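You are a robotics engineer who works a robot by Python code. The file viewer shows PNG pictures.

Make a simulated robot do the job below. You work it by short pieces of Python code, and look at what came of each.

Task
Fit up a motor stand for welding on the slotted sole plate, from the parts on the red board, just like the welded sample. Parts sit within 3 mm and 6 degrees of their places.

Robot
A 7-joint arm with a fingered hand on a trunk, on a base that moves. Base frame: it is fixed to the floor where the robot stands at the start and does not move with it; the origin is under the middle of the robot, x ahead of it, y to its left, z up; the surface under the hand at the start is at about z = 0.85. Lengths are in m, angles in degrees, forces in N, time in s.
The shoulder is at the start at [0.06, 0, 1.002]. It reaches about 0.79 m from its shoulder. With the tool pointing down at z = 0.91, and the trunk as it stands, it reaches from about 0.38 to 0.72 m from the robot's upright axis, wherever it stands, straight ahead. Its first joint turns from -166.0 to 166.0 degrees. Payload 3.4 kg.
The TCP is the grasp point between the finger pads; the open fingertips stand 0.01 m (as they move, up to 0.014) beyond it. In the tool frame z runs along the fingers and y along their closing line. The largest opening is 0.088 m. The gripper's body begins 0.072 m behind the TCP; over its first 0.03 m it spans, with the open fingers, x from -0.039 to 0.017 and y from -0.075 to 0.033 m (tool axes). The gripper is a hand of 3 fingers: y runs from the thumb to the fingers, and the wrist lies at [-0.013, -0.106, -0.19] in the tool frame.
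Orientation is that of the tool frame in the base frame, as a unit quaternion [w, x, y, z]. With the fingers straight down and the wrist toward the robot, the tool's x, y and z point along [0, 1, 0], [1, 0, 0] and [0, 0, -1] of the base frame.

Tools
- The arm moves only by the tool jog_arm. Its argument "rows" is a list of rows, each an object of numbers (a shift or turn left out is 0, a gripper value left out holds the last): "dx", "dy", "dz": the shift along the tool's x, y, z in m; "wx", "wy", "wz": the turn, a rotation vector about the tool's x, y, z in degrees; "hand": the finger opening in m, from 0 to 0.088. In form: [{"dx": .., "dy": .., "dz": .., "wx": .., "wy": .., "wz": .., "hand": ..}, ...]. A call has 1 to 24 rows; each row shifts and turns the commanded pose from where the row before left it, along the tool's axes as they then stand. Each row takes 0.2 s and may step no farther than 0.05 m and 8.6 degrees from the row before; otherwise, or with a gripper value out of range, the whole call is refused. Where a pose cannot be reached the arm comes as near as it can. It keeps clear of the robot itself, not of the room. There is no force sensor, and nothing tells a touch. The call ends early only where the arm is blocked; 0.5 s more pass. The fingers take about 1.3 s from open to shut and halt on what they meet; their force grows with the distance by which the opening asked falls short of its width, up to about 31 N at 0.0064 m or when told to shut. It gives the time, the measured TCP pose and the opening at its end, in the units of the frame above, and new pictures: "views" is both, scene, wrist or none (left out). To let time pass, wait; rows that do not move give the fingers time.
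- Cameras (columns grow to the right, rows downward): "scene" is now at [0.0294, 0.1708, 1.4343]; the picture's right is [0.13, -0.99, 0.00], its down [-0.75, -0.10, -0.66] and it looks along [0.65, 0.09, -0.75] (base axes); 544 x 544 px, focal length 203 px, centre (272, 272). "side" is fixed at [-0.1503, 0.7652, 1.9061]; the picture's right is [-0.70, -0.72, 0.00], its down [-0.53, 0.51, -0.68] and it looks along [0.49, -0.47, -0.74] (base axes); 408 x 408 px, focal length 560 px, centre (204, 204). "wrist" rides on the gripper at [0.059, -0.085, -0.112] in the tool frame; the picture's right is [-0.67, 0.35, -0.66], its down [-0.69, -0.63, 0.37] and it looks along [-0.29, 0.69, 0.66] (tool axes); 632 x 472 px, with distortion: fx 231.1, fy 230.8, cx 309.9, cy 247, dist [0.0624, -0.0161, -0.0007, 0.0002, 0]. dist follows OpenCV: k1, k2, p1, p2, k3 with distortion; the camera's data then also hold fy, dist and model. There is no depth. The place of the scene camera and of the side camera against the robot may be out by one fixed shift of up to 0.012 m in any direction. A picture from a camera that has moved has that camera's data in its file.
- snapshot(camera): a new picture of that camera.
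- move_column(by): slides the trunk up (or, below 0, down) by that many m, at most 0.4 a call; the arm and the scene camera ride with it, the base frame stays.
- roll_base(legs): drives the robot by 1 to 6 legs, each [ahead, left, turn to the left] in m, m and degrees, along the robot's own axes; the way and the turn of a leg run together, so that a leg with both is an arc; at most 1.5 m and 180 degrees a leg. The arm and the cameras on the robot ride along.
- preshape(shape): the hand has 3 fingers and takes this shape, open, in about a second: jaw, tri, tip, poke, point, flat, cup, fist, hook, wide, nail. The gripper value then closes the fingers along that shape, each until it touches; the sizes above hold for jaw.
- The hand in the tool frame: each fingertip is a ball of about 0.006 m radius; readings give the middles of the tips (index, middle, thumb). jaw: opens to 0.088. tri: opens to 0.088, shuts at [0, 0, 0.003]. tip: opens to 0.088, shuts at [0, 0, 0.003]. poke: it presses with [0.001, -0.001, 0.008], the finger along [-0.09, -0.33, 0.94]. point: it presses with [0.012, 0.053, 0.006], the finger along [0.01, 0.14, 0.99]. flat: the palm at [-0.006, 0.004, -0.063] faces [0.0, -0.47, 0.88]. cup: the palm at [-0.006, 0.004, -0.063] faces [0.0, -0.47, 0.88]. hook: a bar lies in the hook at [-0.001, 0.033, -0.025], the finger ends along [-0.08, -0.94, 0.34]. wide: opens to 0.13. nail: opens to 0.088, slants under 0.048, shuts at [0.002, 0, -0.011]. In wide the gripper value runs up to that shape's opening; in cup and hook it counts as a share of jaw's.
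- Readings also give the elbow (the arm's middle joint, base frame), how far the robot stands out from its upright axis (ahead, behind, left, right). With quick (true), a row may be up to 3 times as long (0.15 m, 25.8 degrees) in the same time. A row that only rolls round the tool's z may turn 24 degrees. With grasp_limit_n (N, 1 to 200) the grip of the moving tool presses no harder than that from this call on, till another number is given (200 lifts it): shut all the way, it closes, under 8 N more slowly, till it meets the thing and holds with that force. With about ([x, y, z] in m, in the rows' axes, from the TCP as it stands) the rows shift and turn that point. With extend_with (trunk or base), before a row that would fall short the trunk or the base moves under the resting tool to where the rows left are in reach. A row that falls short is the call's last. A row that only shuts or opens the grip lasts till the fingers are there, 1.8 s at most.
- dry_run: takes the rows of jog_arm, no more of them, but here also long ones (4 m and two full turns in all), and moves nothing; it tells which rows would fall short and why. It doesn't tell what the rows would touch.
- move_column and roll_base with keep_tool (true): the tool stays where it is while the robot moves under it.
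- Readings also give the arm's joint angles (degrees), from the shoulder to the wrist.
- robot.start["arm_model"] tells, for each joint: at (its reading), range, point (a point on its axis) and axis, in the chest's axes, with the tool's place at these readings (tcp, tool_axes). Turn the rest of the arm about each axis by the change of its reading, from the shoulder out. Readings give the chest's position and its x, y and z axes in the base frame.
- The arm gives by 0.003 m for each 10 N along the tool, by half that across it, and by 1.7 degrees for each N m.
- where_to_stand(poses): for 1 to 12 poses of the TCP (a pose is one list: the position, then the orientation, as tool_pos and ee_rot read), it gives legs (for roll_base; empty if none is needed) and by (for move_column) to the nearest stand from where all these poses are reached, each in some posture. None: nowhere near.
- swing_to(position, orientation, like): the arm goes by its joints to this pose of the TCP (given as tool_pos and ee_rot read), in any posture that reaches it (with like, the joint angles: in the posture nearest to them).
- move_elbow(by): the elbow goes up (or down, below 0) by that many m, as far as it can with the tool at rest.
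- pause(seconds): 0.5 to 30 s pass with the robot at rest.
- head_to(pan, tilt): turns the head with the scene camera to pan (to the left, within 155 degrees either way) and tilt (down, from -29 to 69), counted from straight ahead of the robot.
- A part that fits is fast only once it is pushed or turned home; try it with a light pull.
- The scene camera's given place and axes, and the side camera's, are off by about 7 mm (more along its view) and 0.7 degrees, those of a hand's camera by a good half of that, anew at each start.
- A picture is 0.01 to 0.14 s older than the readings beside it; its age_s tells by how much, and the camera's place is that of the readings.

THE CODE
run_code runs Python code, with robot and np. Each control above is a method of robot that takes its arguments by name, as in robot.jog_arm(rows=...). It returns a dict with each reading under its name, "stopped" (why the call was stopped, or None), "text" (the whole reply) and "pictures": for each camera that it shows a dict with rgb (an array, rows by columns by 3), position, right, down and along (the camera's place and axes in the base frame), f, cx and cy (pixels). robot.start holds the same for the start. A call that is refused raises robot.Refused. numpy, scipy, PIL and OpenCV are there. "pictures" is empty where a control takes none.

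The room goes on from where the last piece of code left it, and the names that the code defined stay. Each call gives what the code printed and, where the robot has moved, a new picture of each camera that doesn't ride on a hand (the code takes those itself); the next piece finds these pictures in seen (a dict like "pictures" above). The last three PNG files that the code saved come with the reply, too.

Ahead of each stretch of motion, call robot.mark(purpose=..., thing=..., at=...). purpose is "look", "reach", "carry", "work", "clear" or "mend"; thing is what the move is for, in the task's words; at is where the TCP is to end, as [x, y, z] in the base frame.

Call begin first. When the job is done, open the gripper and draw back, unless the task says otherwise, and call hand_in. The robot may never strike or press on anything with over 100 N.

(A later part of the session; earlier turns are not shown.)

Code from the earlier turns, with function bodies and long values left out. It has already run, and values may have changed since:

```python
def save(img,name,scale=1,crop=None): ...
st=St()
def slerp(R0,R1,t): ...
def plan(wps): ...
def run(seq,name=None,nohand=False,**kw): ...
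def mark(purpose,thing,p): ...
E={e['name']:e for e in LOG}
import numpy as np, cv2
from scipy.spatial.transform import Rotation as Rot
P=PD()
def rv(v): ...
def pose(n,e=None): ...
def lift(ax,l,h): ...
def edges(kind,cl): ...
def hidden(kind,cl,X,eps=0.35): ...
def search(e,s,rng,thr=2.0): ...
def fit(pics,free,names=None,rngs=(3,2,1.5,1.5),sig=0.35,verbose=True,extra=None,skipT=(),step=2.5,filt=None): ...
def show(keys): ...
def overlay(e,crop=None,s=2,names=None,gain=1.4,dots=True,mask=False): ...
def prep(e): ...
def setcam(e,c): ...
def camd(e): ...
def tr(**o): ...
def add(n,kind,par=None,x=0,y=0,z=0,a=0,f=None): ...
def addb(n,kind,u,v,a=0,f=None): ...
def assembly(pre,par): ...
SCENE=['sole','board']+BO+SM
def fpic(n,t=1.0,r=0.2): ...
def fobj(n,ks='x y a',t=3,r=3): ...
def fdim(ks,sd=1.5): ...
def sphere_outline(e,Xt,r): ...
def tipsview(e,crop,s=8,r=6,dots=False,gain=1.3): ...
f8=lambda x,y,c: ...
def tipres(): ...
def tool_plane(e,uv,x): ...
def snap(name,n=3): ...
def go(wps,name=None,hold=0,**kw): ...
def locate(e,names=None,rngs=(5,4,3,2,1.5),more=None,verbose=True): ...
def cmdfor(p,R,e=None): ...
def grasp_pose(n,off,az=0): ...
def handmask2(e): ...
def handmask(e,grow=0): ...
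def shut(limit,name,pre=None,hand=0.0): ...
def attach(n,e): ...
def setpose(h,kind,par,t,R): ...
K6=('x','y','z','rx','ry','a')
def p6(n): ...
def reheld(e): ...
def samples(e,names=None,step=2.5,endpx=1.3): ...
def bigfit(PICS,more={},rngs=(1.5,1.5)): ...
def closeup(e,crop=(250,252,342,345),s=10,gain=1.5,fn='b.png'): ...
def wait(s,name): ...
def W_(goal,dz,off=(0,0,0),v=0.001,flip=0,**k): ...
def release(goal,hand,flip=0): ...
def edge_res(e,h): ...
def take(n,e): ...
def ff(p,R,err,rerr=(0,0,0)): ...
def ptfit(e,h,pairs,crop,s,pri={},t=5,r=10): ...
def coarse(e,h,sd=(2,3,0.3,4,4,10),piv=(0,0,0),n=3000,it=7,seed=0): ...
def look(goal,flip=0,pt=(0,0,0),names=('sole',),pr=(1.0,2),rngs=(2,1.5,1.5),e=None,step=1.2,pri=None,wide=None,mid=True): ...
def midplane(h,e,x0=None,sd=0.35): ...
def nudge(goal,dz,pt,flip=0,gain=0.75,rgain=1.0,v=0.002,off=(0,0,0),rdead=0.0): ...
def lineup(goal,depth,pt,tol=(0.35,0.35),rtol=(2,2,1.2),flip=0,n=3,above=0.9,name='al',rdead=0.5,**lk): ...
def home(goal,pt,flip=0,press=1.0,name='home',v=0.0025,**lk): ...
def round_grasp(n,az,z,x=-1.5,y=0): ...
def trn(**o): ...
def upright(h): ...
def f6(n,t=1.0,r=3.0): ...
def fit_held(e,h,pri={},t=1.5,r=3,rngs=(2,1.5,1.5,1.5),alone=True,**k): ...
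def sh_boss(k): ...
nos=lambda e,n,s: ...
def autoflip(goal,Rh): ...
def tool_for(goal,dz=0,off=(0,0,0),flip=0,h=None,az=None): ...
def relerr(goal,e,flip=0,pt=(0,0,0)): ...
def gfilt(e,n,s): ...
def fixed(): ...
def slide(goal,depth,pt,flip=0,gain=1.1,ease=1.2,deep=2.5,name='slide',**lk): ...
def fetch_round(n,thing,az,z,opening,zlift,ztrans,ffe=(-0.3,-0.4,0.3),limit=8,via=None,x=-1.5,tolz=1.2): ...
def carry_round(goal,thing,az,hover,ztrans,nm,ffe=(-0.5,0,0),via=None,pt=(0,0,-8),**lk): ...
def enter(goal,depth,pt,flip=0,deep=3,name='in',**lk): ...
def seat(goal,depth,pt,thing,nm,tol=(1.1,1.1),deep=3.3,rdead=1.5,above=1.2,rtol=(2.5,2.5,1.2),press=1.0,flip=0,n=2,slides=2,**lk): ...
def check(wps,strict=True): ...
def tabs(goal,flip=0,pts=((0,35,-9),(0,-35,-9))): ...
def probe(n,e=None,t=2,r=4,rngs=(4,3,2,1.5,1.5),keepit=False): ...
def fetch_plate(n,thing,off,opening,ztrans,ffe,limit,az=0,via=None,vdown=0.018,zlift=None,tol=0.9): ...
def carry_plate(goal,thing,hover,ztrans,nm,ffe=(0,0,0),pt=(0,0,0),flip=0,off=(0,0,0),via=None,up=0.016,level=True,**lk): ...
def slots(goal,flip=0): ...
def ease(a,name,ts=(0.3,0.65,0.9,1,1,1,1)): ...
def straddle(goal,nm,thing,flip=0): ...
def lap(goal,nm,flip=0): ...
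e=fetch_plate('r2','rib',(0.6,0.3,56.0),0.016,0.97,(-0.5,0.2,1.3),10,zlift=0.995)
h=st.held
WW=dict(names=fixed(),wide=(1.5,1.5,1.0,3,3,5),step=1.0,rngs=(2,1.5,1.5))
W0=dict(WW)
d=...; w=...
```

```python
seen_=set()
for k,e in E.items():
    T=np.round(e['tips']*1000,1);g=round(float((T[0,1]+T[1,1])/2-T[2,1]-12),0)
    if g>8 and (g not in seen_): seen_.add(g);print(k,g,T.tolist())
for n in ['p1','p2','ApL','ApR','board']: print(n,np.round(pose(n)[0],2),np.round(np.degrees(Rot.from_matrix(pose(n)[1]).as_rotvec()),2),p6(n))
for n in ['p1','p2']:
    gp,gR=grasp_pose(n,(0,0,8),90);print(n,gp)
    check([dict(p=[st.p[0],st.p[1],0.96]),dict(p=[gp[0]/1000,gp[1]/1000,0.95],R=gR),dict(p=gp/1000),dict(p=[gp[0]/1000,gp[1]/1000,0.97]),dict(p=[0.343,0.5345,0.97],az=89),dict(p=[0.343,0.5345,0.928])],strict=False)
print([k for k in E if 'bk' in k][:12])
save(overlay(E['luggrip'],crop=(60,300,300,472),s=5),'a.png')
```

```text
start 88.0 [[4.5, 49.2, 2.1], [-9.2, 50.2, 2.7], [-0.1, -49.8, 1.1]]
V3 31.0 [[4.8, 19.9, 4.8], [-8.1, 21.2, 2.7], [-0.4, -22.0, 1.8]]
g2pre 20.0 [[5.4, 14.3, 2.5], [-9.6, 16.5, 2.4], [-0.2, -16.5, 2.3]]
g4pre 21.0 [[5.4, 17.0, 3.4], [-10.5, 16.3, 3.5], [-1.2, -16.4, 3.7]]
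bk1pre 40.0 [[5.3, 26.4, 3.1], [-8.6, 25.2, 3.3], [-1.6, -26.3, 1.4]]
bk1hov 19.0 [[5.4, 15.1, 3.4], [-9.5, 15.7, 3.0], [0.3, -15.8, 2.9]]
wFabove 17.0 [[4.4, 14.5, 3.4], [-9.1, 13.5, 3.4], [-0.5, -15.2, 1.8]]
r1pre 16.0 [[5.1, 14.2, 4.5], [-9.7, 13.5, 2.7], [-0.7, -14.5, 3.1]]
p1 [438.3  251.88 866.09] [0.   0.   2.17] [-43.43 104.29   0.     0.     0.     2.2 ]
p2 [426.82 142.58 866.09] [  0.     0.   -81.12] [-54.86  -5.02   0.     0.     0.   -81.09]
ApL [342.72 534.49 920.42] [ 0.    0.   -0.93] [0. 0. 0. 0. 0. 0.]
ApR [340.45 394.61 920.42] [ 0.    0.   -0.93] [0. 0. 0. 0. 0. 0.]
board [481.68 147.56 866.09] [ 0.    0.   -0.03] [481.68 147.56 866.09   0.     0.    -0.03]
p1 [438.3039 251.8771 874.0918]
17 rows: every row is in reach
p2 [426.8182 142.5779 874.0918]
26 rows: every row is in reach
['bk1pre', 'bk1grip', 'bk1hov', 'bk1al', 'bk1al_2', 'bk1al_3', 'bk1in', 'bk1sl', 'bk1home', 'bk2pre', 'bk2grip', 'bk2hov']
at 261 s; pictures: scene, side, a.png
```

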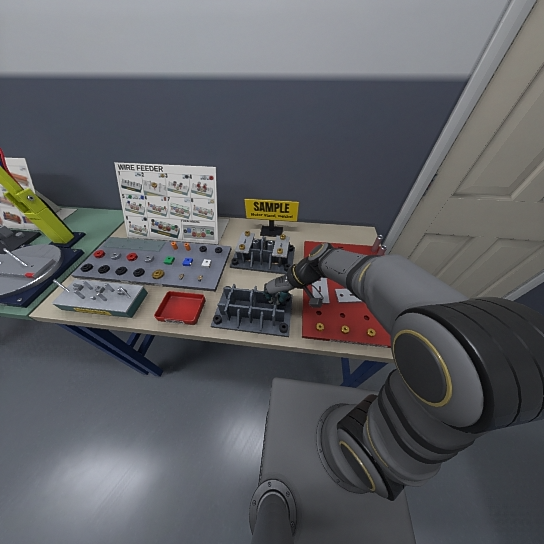

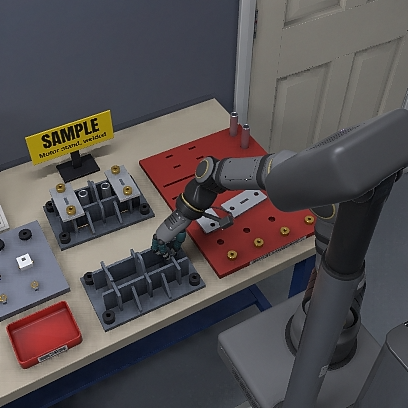

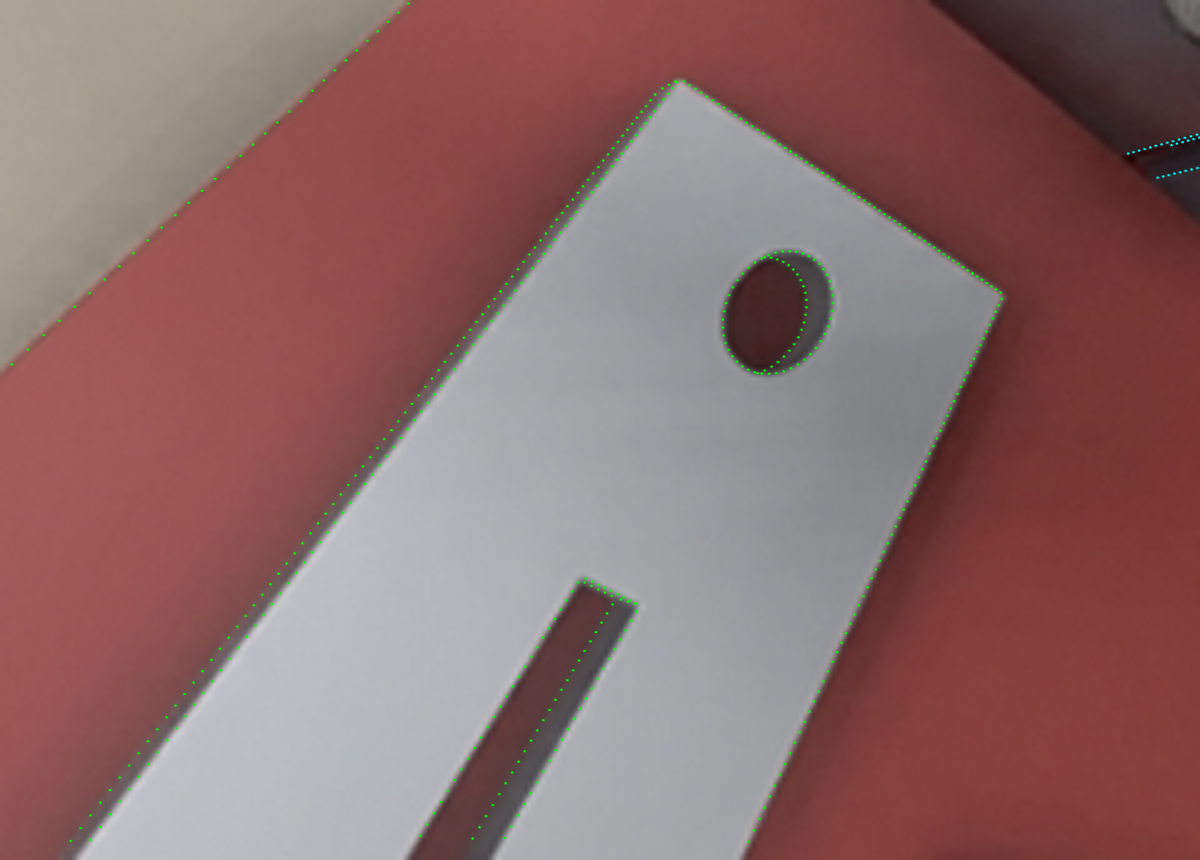

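```python
def pad_grasp(n,z):
    gp,gR=grasp_pose(n,(-1.2,0,z),90);return gp,gR@rv([-0.9,0,0])
gp,gR=pad_grasp('p1',11.0)
print('thumb/finger z',(gR@np.array([0,-32,2]))[2],(gR@np.array([0,32,3]))[2])
c=ff(gp,gR,(-0.3,0.3,1.0))
mark('clear','rib',[st.p[0],st.p[1],0.955])
release('ArR',0.016)
wp=[dict(p=[st.p[0],st.p[1],0.958],v=0.02,r=0.02),dict(p=[c['p'][0],c['p'][1],0.945],R=gR,hand=0.068,r=0.03,v=0.035),dict(**c,v=0.015)]
check(wp);mark('reach','top pad',pad_grasp('p1',8)[0]/1000)
e=go(wp,'p1pre',hold=4);p,R=locate(e,more=fobj('p1','x y a',0.3,0.3));gp,gR=pad_grasp('p1',7.8);d=gp-p;print('to go',np.round(d,2),np.round(e['tips']*1000,1).tolist())
save(overlay(e,crop=(150,150,450,450),s=4),'a.png')
```

```text
thumb/finger z -2.502387418941583 -2.4969957434667203
t 262.5 meas [0.3403 0.3953 0.9156] meas-cmd mm [0.  1.4 0.4] rot [-0.26  0.1  -0.17] gap 0.0154 q [-39.4, 3.0, -23.6, 124.2, 52.2, 51.7, -107.8] chest z 1.0015 stopped None
11 rows: every row is in reach
t 265.6 meas [0.4366 0.2532 0.8773] meas-cmd mm [-0.8  1.7  1.2] rot [ 0.16 -0.1  -0.27] gap 0.0678 q [-21.3, 29.5, -34.2, 100.6, 55.5, 75.6, -128.0] chest z 1.0006 stopped None
fit n 1732 median |r| 0.177 inl 0.78 last step 0.025
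p1pre tool [436.2  253.35 878.44] act-cmd [-1.21  1.81  2.35] [ 0.11 -0.13 -0.45] act-read [-0.22 -0.67  0.8   0.05 -0.01 -0.03]
to go [ 0.97 -1.51 -4.55] [[4.9, 40.1, 2.8], [-10.1, 38.8, 3.1], [0.1, -41.9, 2.3]]
at 266 s; pictures: scene, side, a.png
```

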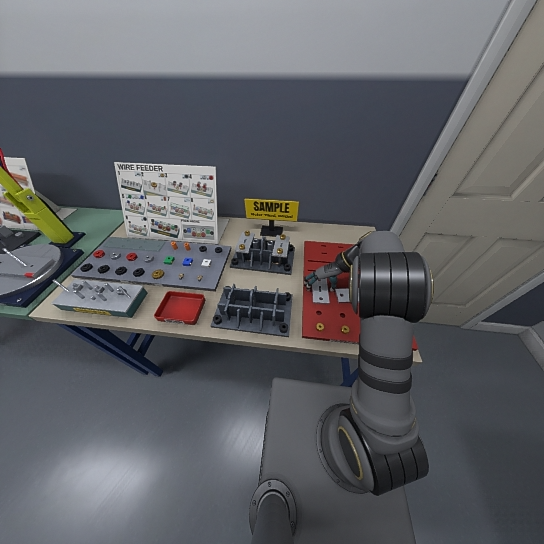

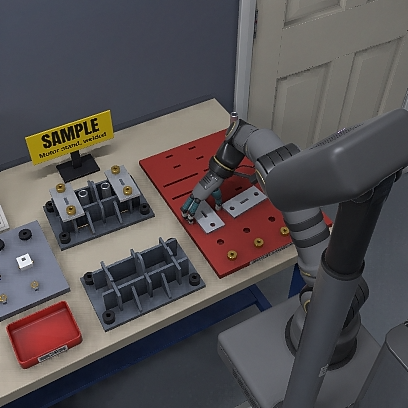

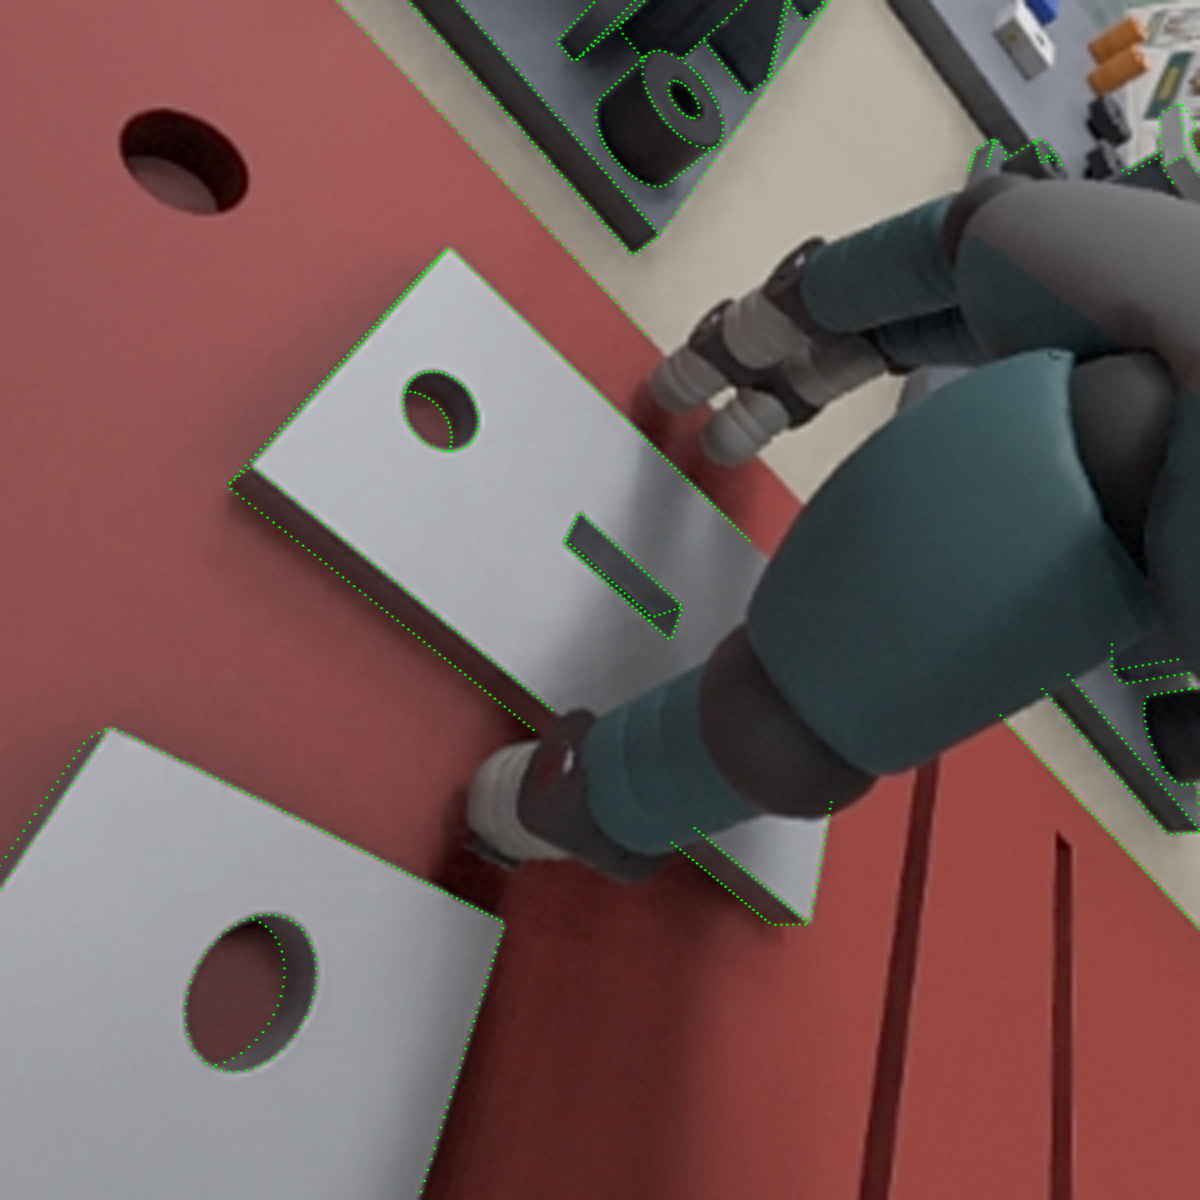

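```python
p1_=st.p+np.array([d[0]*0.6,d[1]*0.6,d[2]*0.95])/1000
seq=[(st.p*0.4+p1_*0.6,st.R,0.066),(p1_,st.R,0.063),(p1_,st.R,0.063),(p1_,st.R,0.0),(p1_,st.R,0.0)]
e=run(seq,'p1grip',grasp_limit_n=12);locate(e,[k for k in SCENE if k!='p1']);h=take('p1',e);st.pri={}
fit_held(e,h,filt=gfilt);print(np.round(e['tips']*1000,1).tolist())
closeup(e,(180,190,400,400),4)
```

```text
t 267.0 meas [0.4382 0.2505 0.8763] meas-cmd mm [ 0.2 -0.1  4.5] rot [-0.41 -0.19 -0.39] gap 0.0475 q [-21.1, 30.0, -34.1, 100.3, 55.4, 75.4, -128.2] chest z 1.0007 stopped None
fit n 1449 median |r| 0.202 inl 0.77 last step 0.004
p1grip tool [437.11 250.45 875.99] act-cmd [-0.88 -0.17  4.22] [-0.36 -0.23 -0.5 ] act-read [-1.21 -0.41  0.32  0.07  0.01 -0.04]
in hand [  1.3   -1.27  -9.92   0.22   0.53 -89.53]
fit n 607 median |r| 0.142 inl 0.82 last step 0.039
p1@p1grip [ -0.17  -1.52 -10.2   -0.3   -0.02 -89.11] [0.07 0.03 0.08 0.09 0.09 0.05]
[[5.0, 29.0, 4.4], [-10.2, 29.6, 2.8], [-0.2, -31.3, 3.0]]
at 267 s; pictures: scene, side, b.png
```

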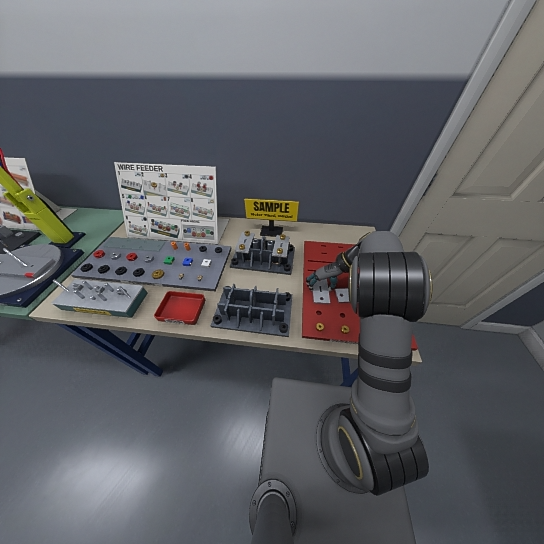

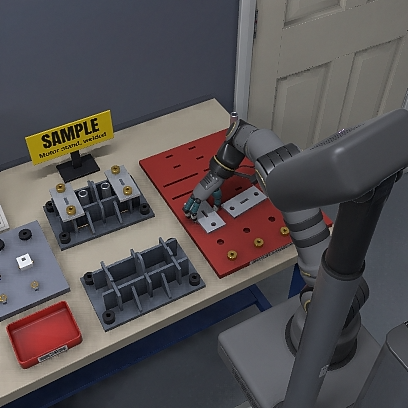

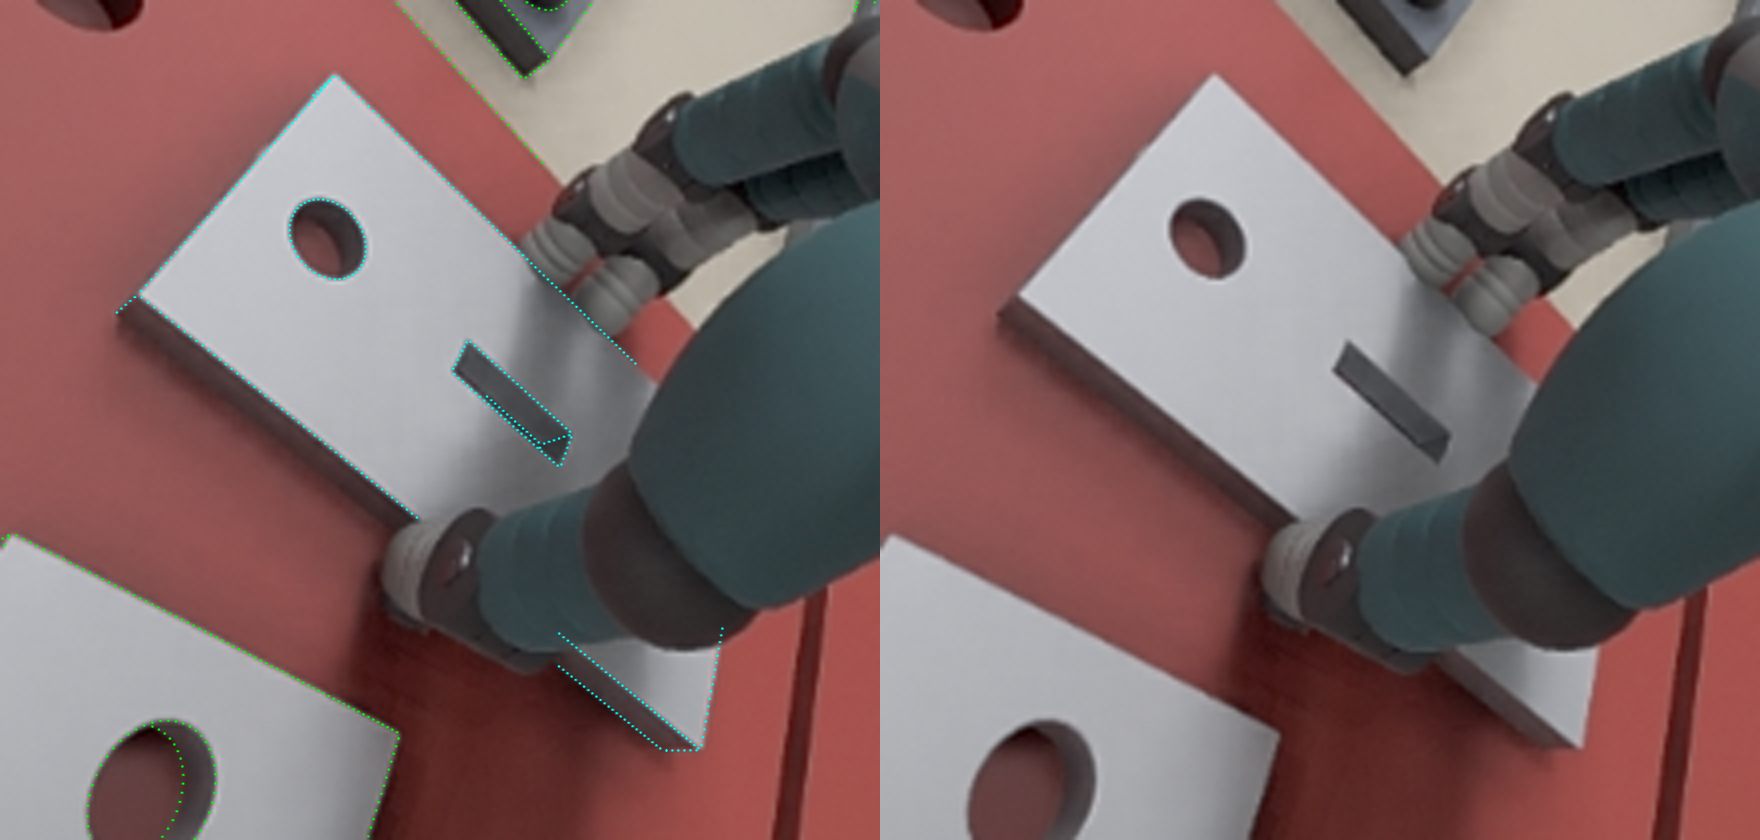

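```python
mark('carry','top pad',pose('ApL')[0]/1000+[0,0,0.01])
e=go([dict(p=st.p+[0,0,0.008],v=0.003)],'p1up',hold=3)
h=reheld(e);locate(e,[k for k in SCENE]);fit_held(e,h,filt=gfilt);print(np.round(e['tips']*1000,1).tolist(),np.round(pose(h,e)[0],2))
closeup(e,(180,190,400,400),4)
```

```text
t 268.3 meas [0.4378 0.2534 0.8806] meas-cmd mm [-0.1  2.7  0.8] rot [ 0.04 -0.12 -0.38] gap 0.0464 q [-21.2, 29.4, -34.0, 100.4, 55.3, 75.8, -127.6] chest z 1.0006 stopped None
fit n 1439 median |r| 0.204 inl 0.76 last step 0.005
p1up tool [436.66 253.58 880.05] act-cmd [-1.33  2.95  0.27] [ 0.1  -0.08 -0.46] act-read [-1.11 -0.14 -0.51  0.04 -0.    0.04]
fit n 608 median |r| 0.121 inl 0.81 last step 0.011
p1@p1up [ -0.45  -1.34 -10.69   1.77   0.3  -89.43] [0.07 0.03 0.08 0.09 0.09 0.05]
[[5.0, 29.0, 4.4], [-10.3, 30.2, 3.6], [0.2, -29.8, 2.4]] [438.03 253.35 869.35]
at 268 s; pictures: scene, side, b.png
```

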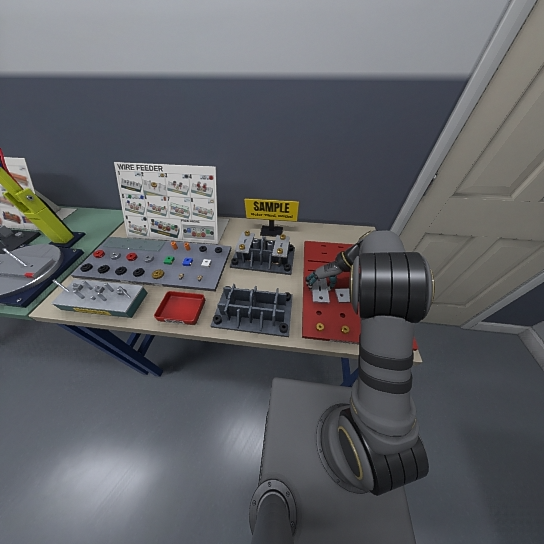

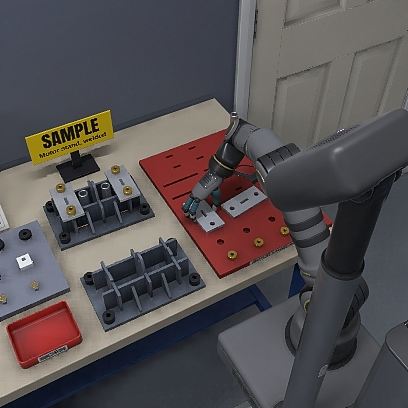

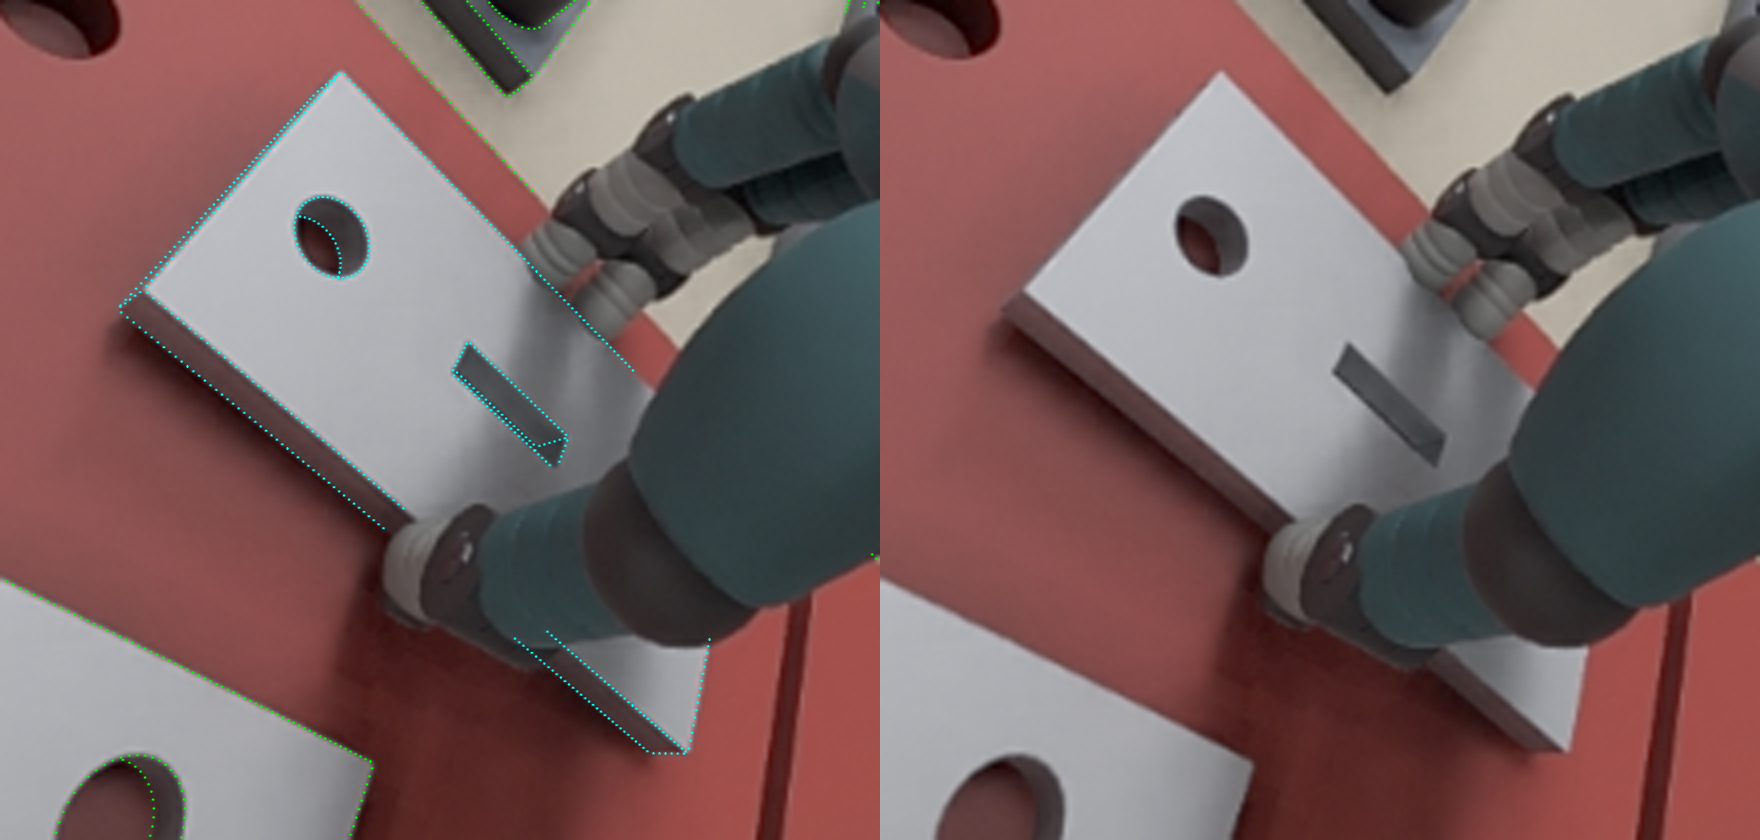

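```python
e=wait(1.5,'p1wait')
h=reheld(e);locate(e,[k for k in SCENE]);fit_held(e,h,filt=gfilt);print(np.round(e['tips']*1000,1).tolist(),np.round(pose(h,e)[0],2))
closeup(e,(270,230,390,380),7)
```

```text
t 269.8 meas [0.4379 0.2533 0.8805] meas-cmd mm [-0.1  2.6  0.7] rot [ 0.04 -0.12 -0.38] gap 0.0464 q [-21.2, 29.4, -34.0, 100.4, 55.3, 75.8, -127.7] chest z 1.0006 stopped None
fit n 1445 median |r| 0.203 inl 0.76 last step 0.009
p1wait tool [436.72 253.47 880.03] act-cmd [-1.27  2.85  0.26] [ 0.11 -0.11 -0.45] act-read [-1.09 -0.14 -0.43  0.05 -0.02  0.04]
fit n 607 median |r| 0.114 inl 0.82 last step 0.008
p1@p1wait [ -0.43  -1.34 -10.7    1.8    0.28 -89.44] [0.07 0.03 0.08 0.09 0.09 0.05]
[[5.0, 29.0, 4.4], [-10.3, 30.2, 3.6], [0.2, -29.8, 2.4]] [438.09 253.27 869.33]
at 270 s; pictures: scene, side, b.png
```

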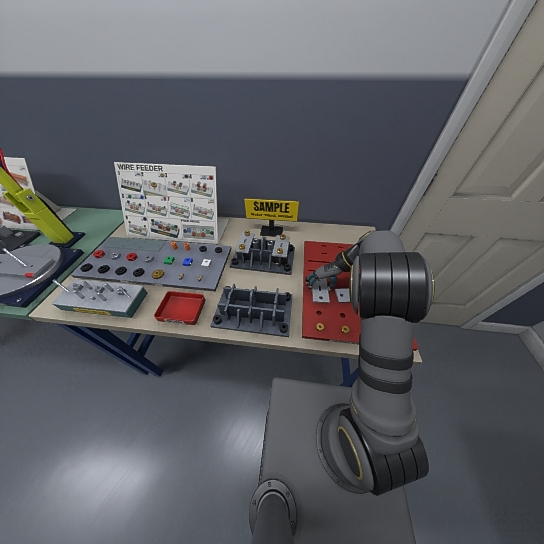

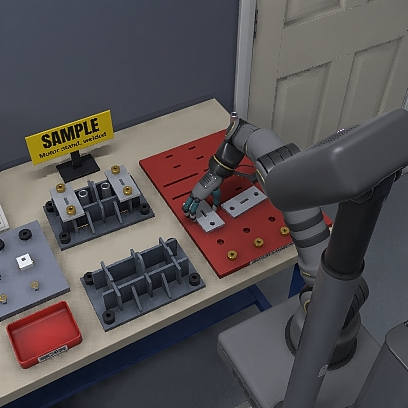

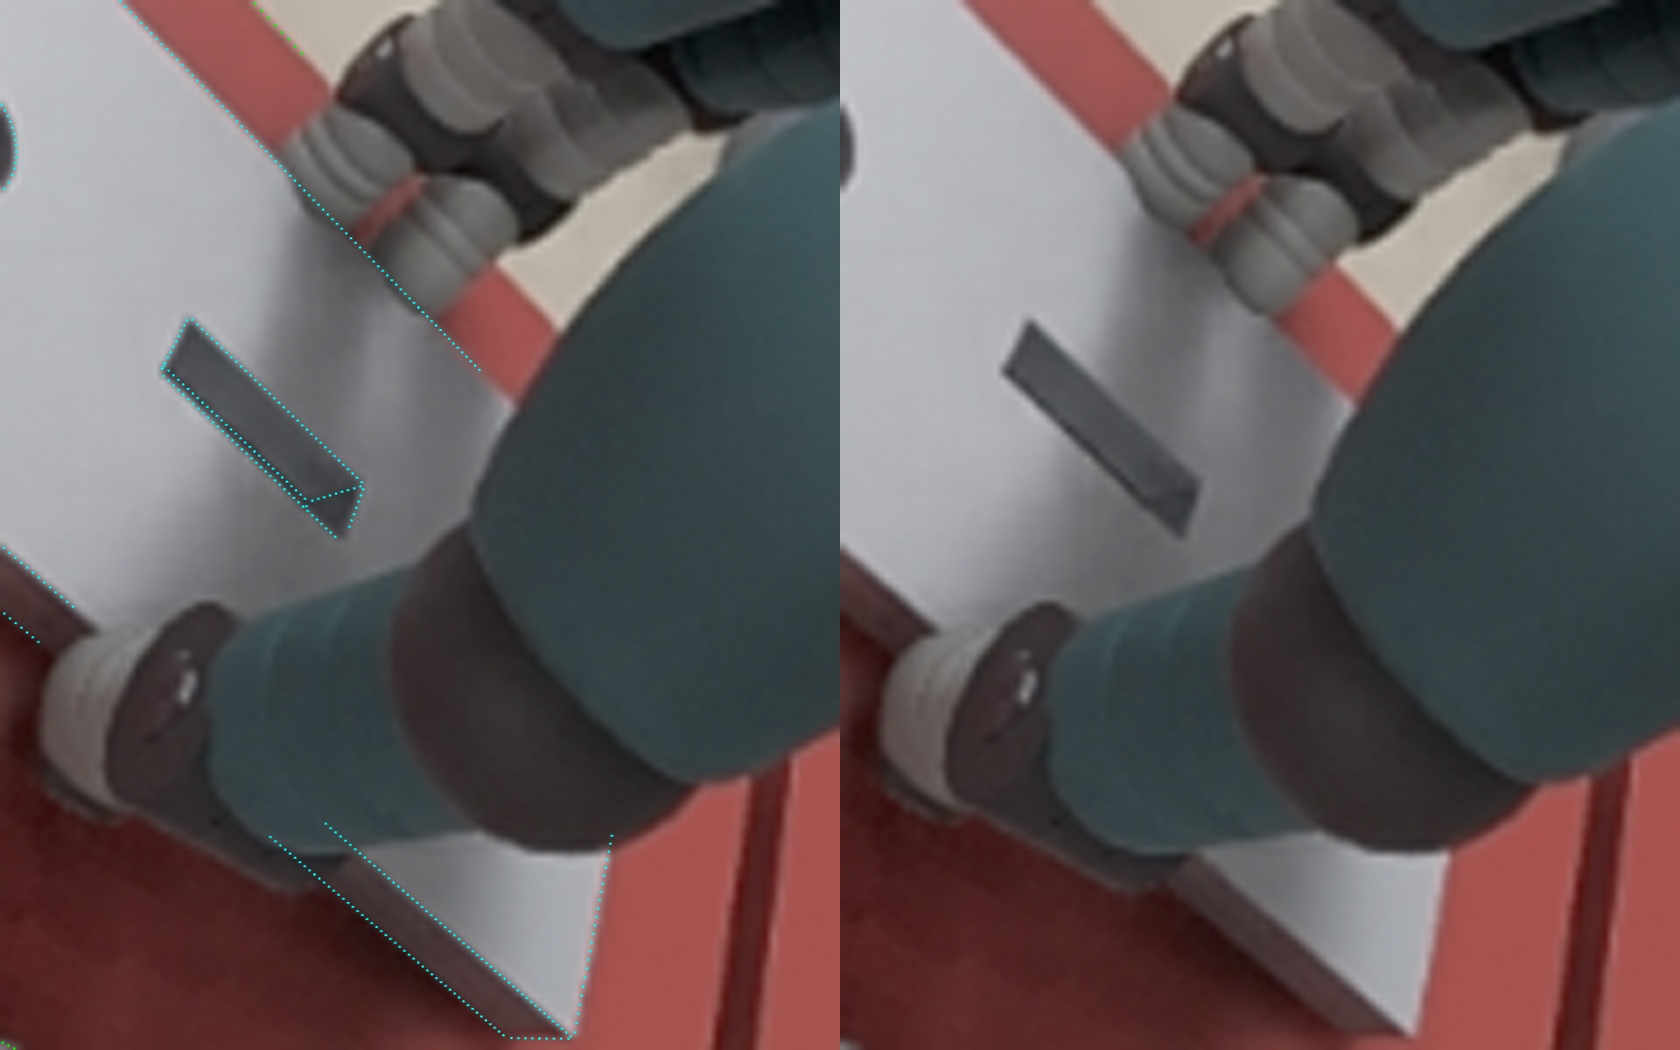

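```python
def smooth(wps,ramp=3,sub=8):
    """plan with eased start and end"""
    n=len(plan(wps))
    fine=[(st.p,st.R,st.hand)]+plan([{**w,'v':w.get('v',0.045)/sub} for w in wps])
    # parametrise by nominal rows
    Wv=[w.get('v',0.045) for w in wps]
    N=n+ramp;vel=np.ones(N)
    for i in range(ramp): vel[i]=vel[N-1-i]=min(vel[i],(i+1)/(ramp+1))
    s=np.cumsum(vel)/vel.sum()*(len(fine)-1);out=[]
    for x in s:
        j=min(int(x),len(fine)-2);t=x-j;a,b=fine[j],fine[j+1]
        out.append((a[0]+(b[0]-a[0])*t,slerp(a[1],b[1],t),b[2]))
    return out
p,R=tool_for('ApR',12.5);c=ff(p,R,(-0.8,2.2,1.5));print(c['p'],np.degrees(np.arctan2(R[1,1],R[0,1])))
wp=[dict(p=[st.p[0],st.p[1],0.950],v=0.016,r=0.03),dict(p=[c['p'][0],c['p'][1],0.950],R=c['R'],v=0.02,r=0.005),dict(**c,v=0.01)]
check(wp);seq=smooth(wp);print(len(seq),[round(float(np.linalg.norm(b[0]-a[0])*1000)) for a,b in zip(seq[:-1],seq[1:])])
mark('carry','top pad',tool_for('ApR')[0]/1000)
e=run(seq+[seq[-1]]*3,'p1hov')
WW=dict(names=fixed(),wide=(1.0,1.0,1.0,3,3,3),step=1.0,rngs=(2,1.5,1.5));W0=dict(WW);W0.pop('wide')
d,w=look('ApR',**WW);print(np.round(st.e['tips']*1000,1).tolist())
closeup(e,(180,190,400,400),4)
```

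```text
[0.3396 0.3928 0.9421] 88.5120931704889
14 rows: every row is in reach
17 [7, 11, 15, 15, 15, 18, 19, 19, 19, 19, 19, 19, 19, 13, 5, 2]
t 273.9 meas [0.338  0.3933 0.9428] meas-cmd mm [-1.6  0.5  0.7] rot [-0.17  0.32  0.17] gap 0.0462 q [-44.2, -0.4, -26.9, 121.1, 44.3, 53.9, -97.4] chest z 1.0026 stopped None
p1hov tool [338.57 393.75 943.29] act-cmd [-1.02  0.92  1.22] [-0.11  0.32 -0.  ] med 0.22
coarse [ -0.87  -1.48 -10.3    1.67   1.86 -88.84] score 0.82
fit n 734 median |r| 0.147 inl 0.79 last step 0.005
in hand [ -0.4   -1.11 -10.3    1.38   0.05 -88.76] sd [0.06 0.03 0.07 0.08 0.09 0.05]  | off [-0.5  -1.27 12.61] rot [ 0.11 -0.1   0.68]
[[5.2, 29.1, 3.1], [-10.0, 30.3, 3.1], [0.2, -29.8, 2.4]]
at 274 s; pictures: scene, side, b.png
```

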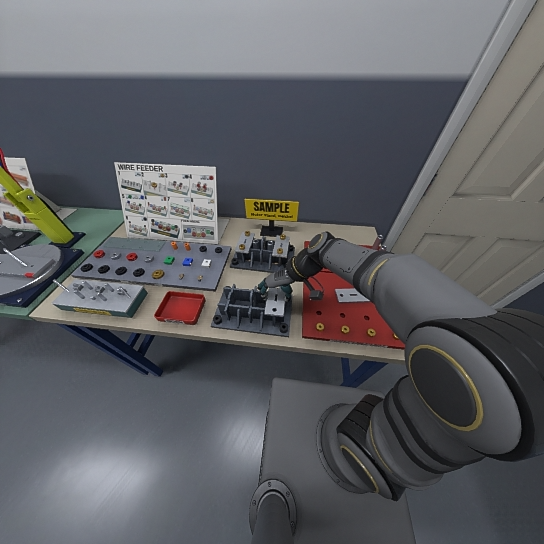

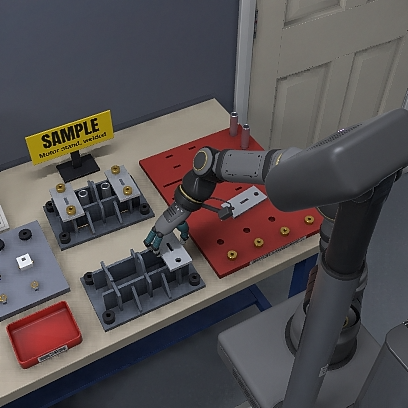

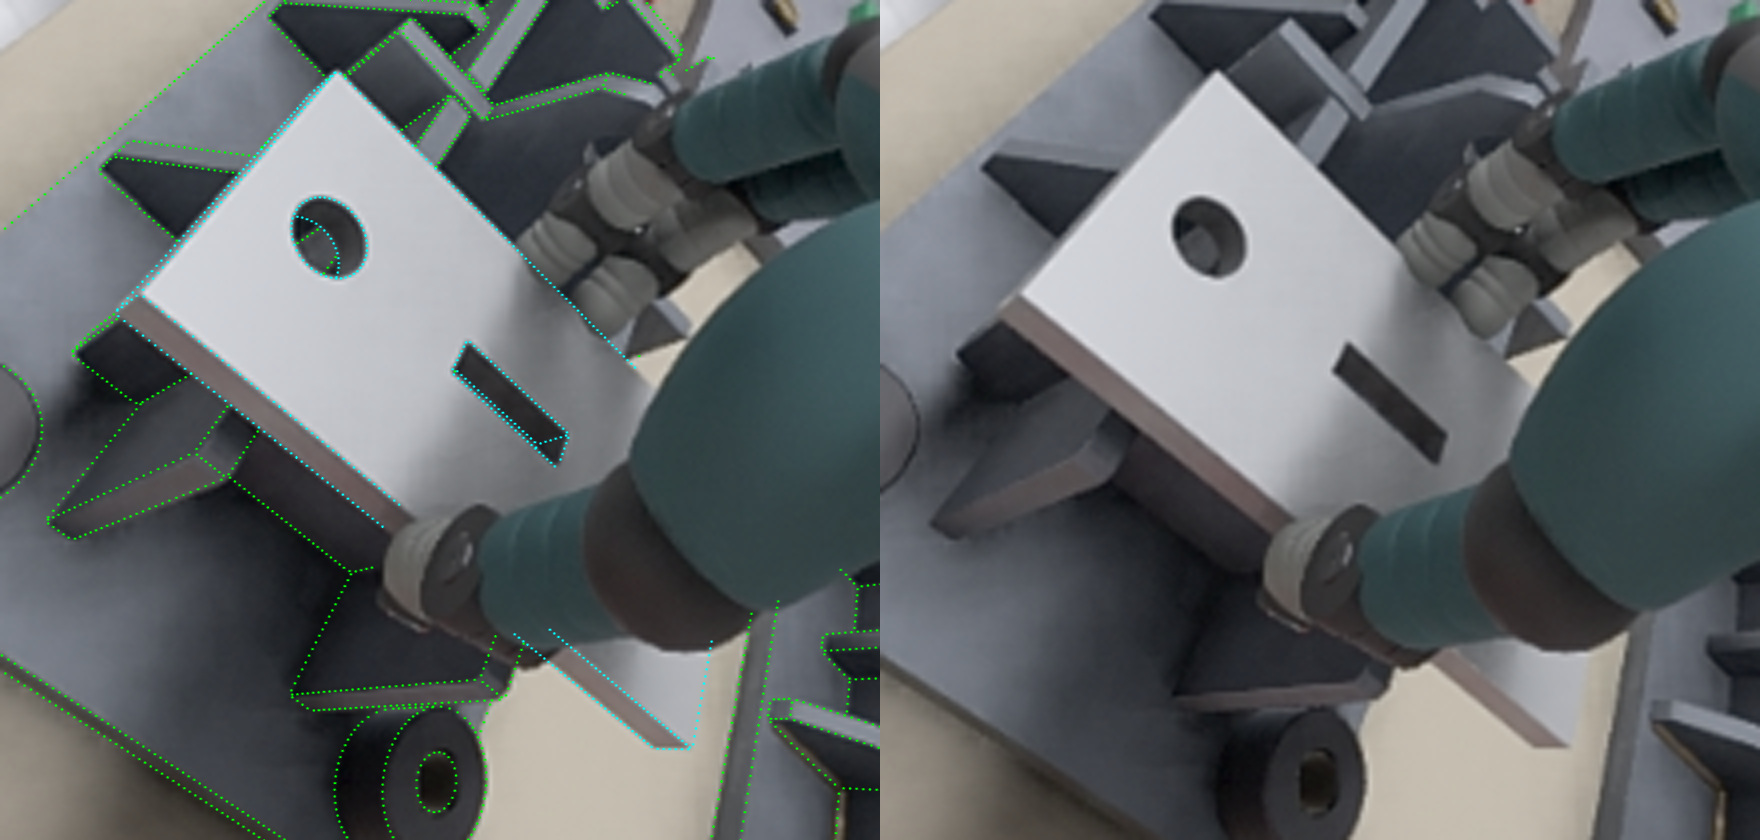

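```python
def tabpos(n,e):
    x=probe(n,e,0.5,0.7,(2,1.5,1.5))
    old={k:P[n+'.'+k] for k in K6};t0,R0=pose(n)
    for k,v in zip(K6,x): P[n+'.'+k]+=v
    t,R=pose(n)
    for k in K6: P[n+'.'+k]=old[k]
    print('   tab',e['name'],np.round(pose('sole')[1].T@(t+R@[0,0,67]-t0-R0@[0,0,67]),2))
for k in ['p1pre','p1up']: tabpos('ArR',E[k])
for k in ['r2hov','r2al','r2in',st.e['name']]: tabpos('ArL',E[k])
save(overlay(E['p1pre'],crop=(200,20,400,200),s=6),'a.png')
```

```text
fit n 390 median |r| 0.095 inl 0.91 last step 0.028
ArR [ 0.36  0.28 -0.03  1.2   0.18  0.38] sd [0.06 0.16 0.07 0.15 0.07 0.21]
   tab p1pre [ 0.57 -1.12 -0.05]
fit n 390 median |r| 0.095 inl 0.92 last step 0.093
ArR [0.41 0.21 0.   1.21 0.24 0.59] sd [0.06 0.16 0.07 0.15 0.07 0.21]
   tab p1up [ 0.69 -1.2  -0.01]
fit n 209 median |r| 0.137 inl 0.87 last step 0.043
ArL [-0.3   0.2  -0.5   0.06  0.1  -0.15] sd [0.12 0.38 0.32 0.4  0.16 0.24]
   tab r2hov [-0.18  0.13 -0.5 ]
fit n 206 median |r| 0.159 inl 0.89 last step 0.035
ArL [-0.25  0.38 -0.28  0.43 -0.11 -0.31] sd [0.12 0.39 0.3  0.41 0.16 0.27]
   tab r2al [-0.38 -0.12 -0.28]
fit n 186 median |r| 0.128 inl 0.90 last step 0.034
ArL [ 0.34  0.06 -0.23  0.37 -0.54 -1.14] sd [0.13 0.44 0.29 0.43 0.18 0.35]
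   tab r2in [-0.3  -0.37 -0.23]
fit n 204 median |r| 0.163 inl 0.88 last step 0.096
ArL [ 0.56  0.31 -0.38  0.33 -0.87 -1.48] sd [0.13 0.42 0.26 0.4  0.17 0.33]
   tab p1hov [-0.45 -0.09 -0.39]
at 274 s; pictures: a.png
```

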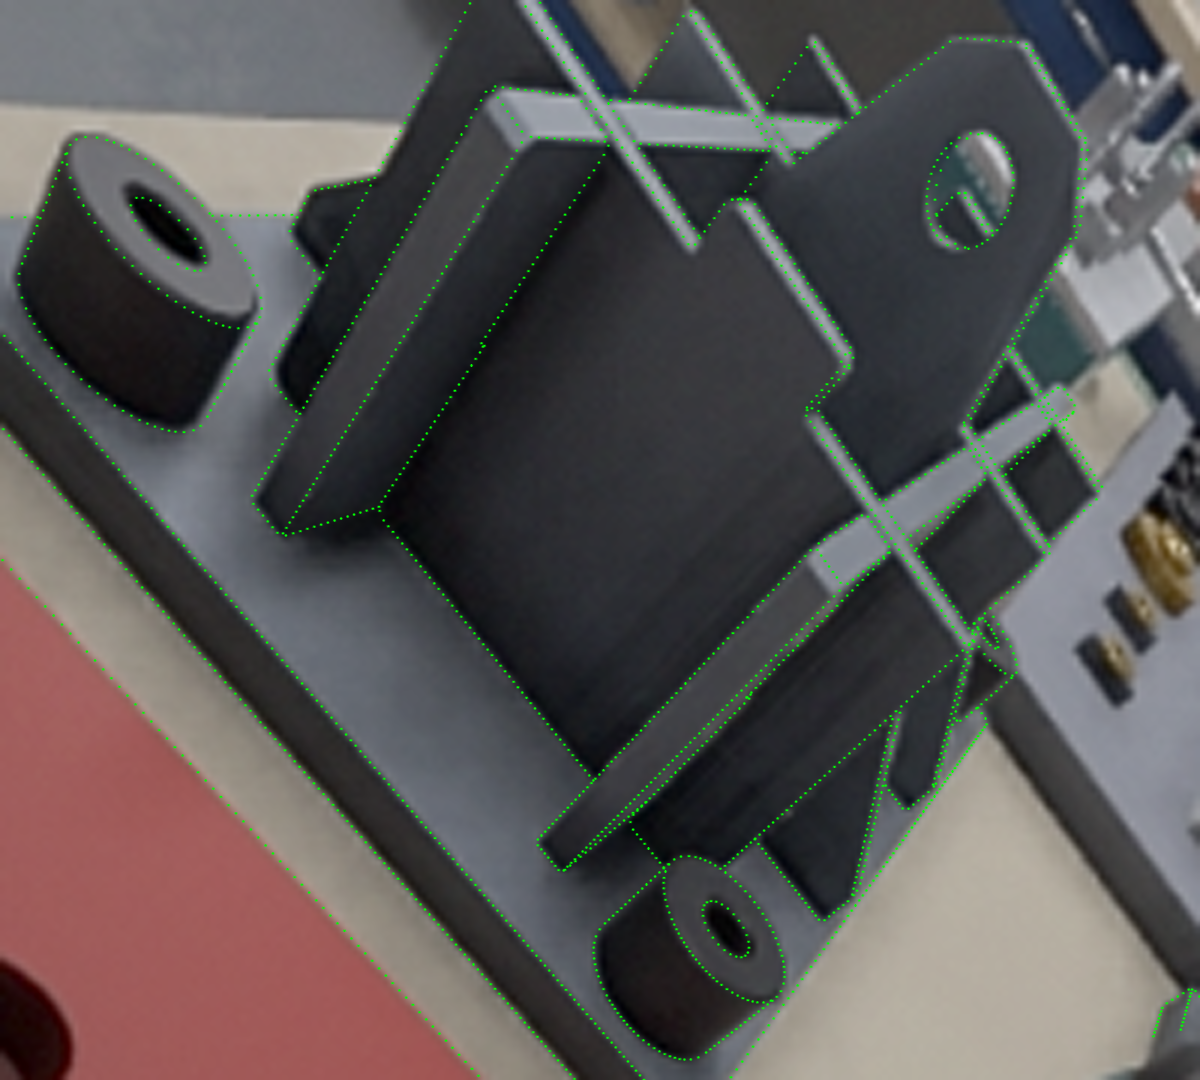

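```python
go([nudge('ApR',9.2,(0,0,0),0,gain=0.7,rgain=0.8,rdead=0.5,off=(0.15,0,0))],'p1al',hold=4);d,w=look('ApR',**W0)
if np.abs(d[:2]).max()<1.0:
    mark('work','top pad',tool_for('ApR')[0]/1000)
    d,w=enter('ApR',7.8,(0,0,0),0,deep=3.3,name='p1in',**W0)
closeup(st.e,(180,190,400,400),4)
```

```text
t 275.3 meas [0.34   0.3942 0.9411] meas-cmd mm [-0.   0.5  2.4] rot [-0.23 -0.03 -0.22] gap 0.0462 q [-44.3, -0.3, -26.7, 121.5, 44.7, 52.6, -97.2] chest z 1.0026 stopped None
p1al tool [340.06 395.09 940.52] act-cmd [0.   1.37 1.86] [-0.18  0.01 -0.32] med 0.22
fit n 735 median |r| 0.148 inl 0.79 last step 0.021
in hand [ -0.45  -1.07 -10.25   1.43   0.13 -88.73] sd [0.06 0.03 0.07 0.08 0.09 0.05]  | off [0.98 0.02 9.89] rot [-0.05 -0.37 -0.16]
t 276.8 meas [0.3387 0.3952 0.9344] meas-cmd mm [-0.6  1.5  0.8] rot [-0.23 -0.04 -0.35] gap 0.0463 q [-44.3, 0.0, -26.6, 122.3, 45.5, 51.8, -98.1] chest z 1.0026 stopped None
p1in tool [339.07 395.44 935.29] act-cmd [-0.3   1.71  1.72] [-0.16 -0.01 -0.35] med 0.23
fit n 704 median |r| 0.134 inl 0.90 last step 0.008
in hand [ -0.25  -1.21 -10.47  -0.63  -0.31 -89.63] sd [0.05 0.02 0.07 0.08 0.08 0.04]  | off [0.14 0.53 4.46] rot [ 0.38 -2.46 -1.09]
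at 277 s; pictures: scene, side, b.png
```

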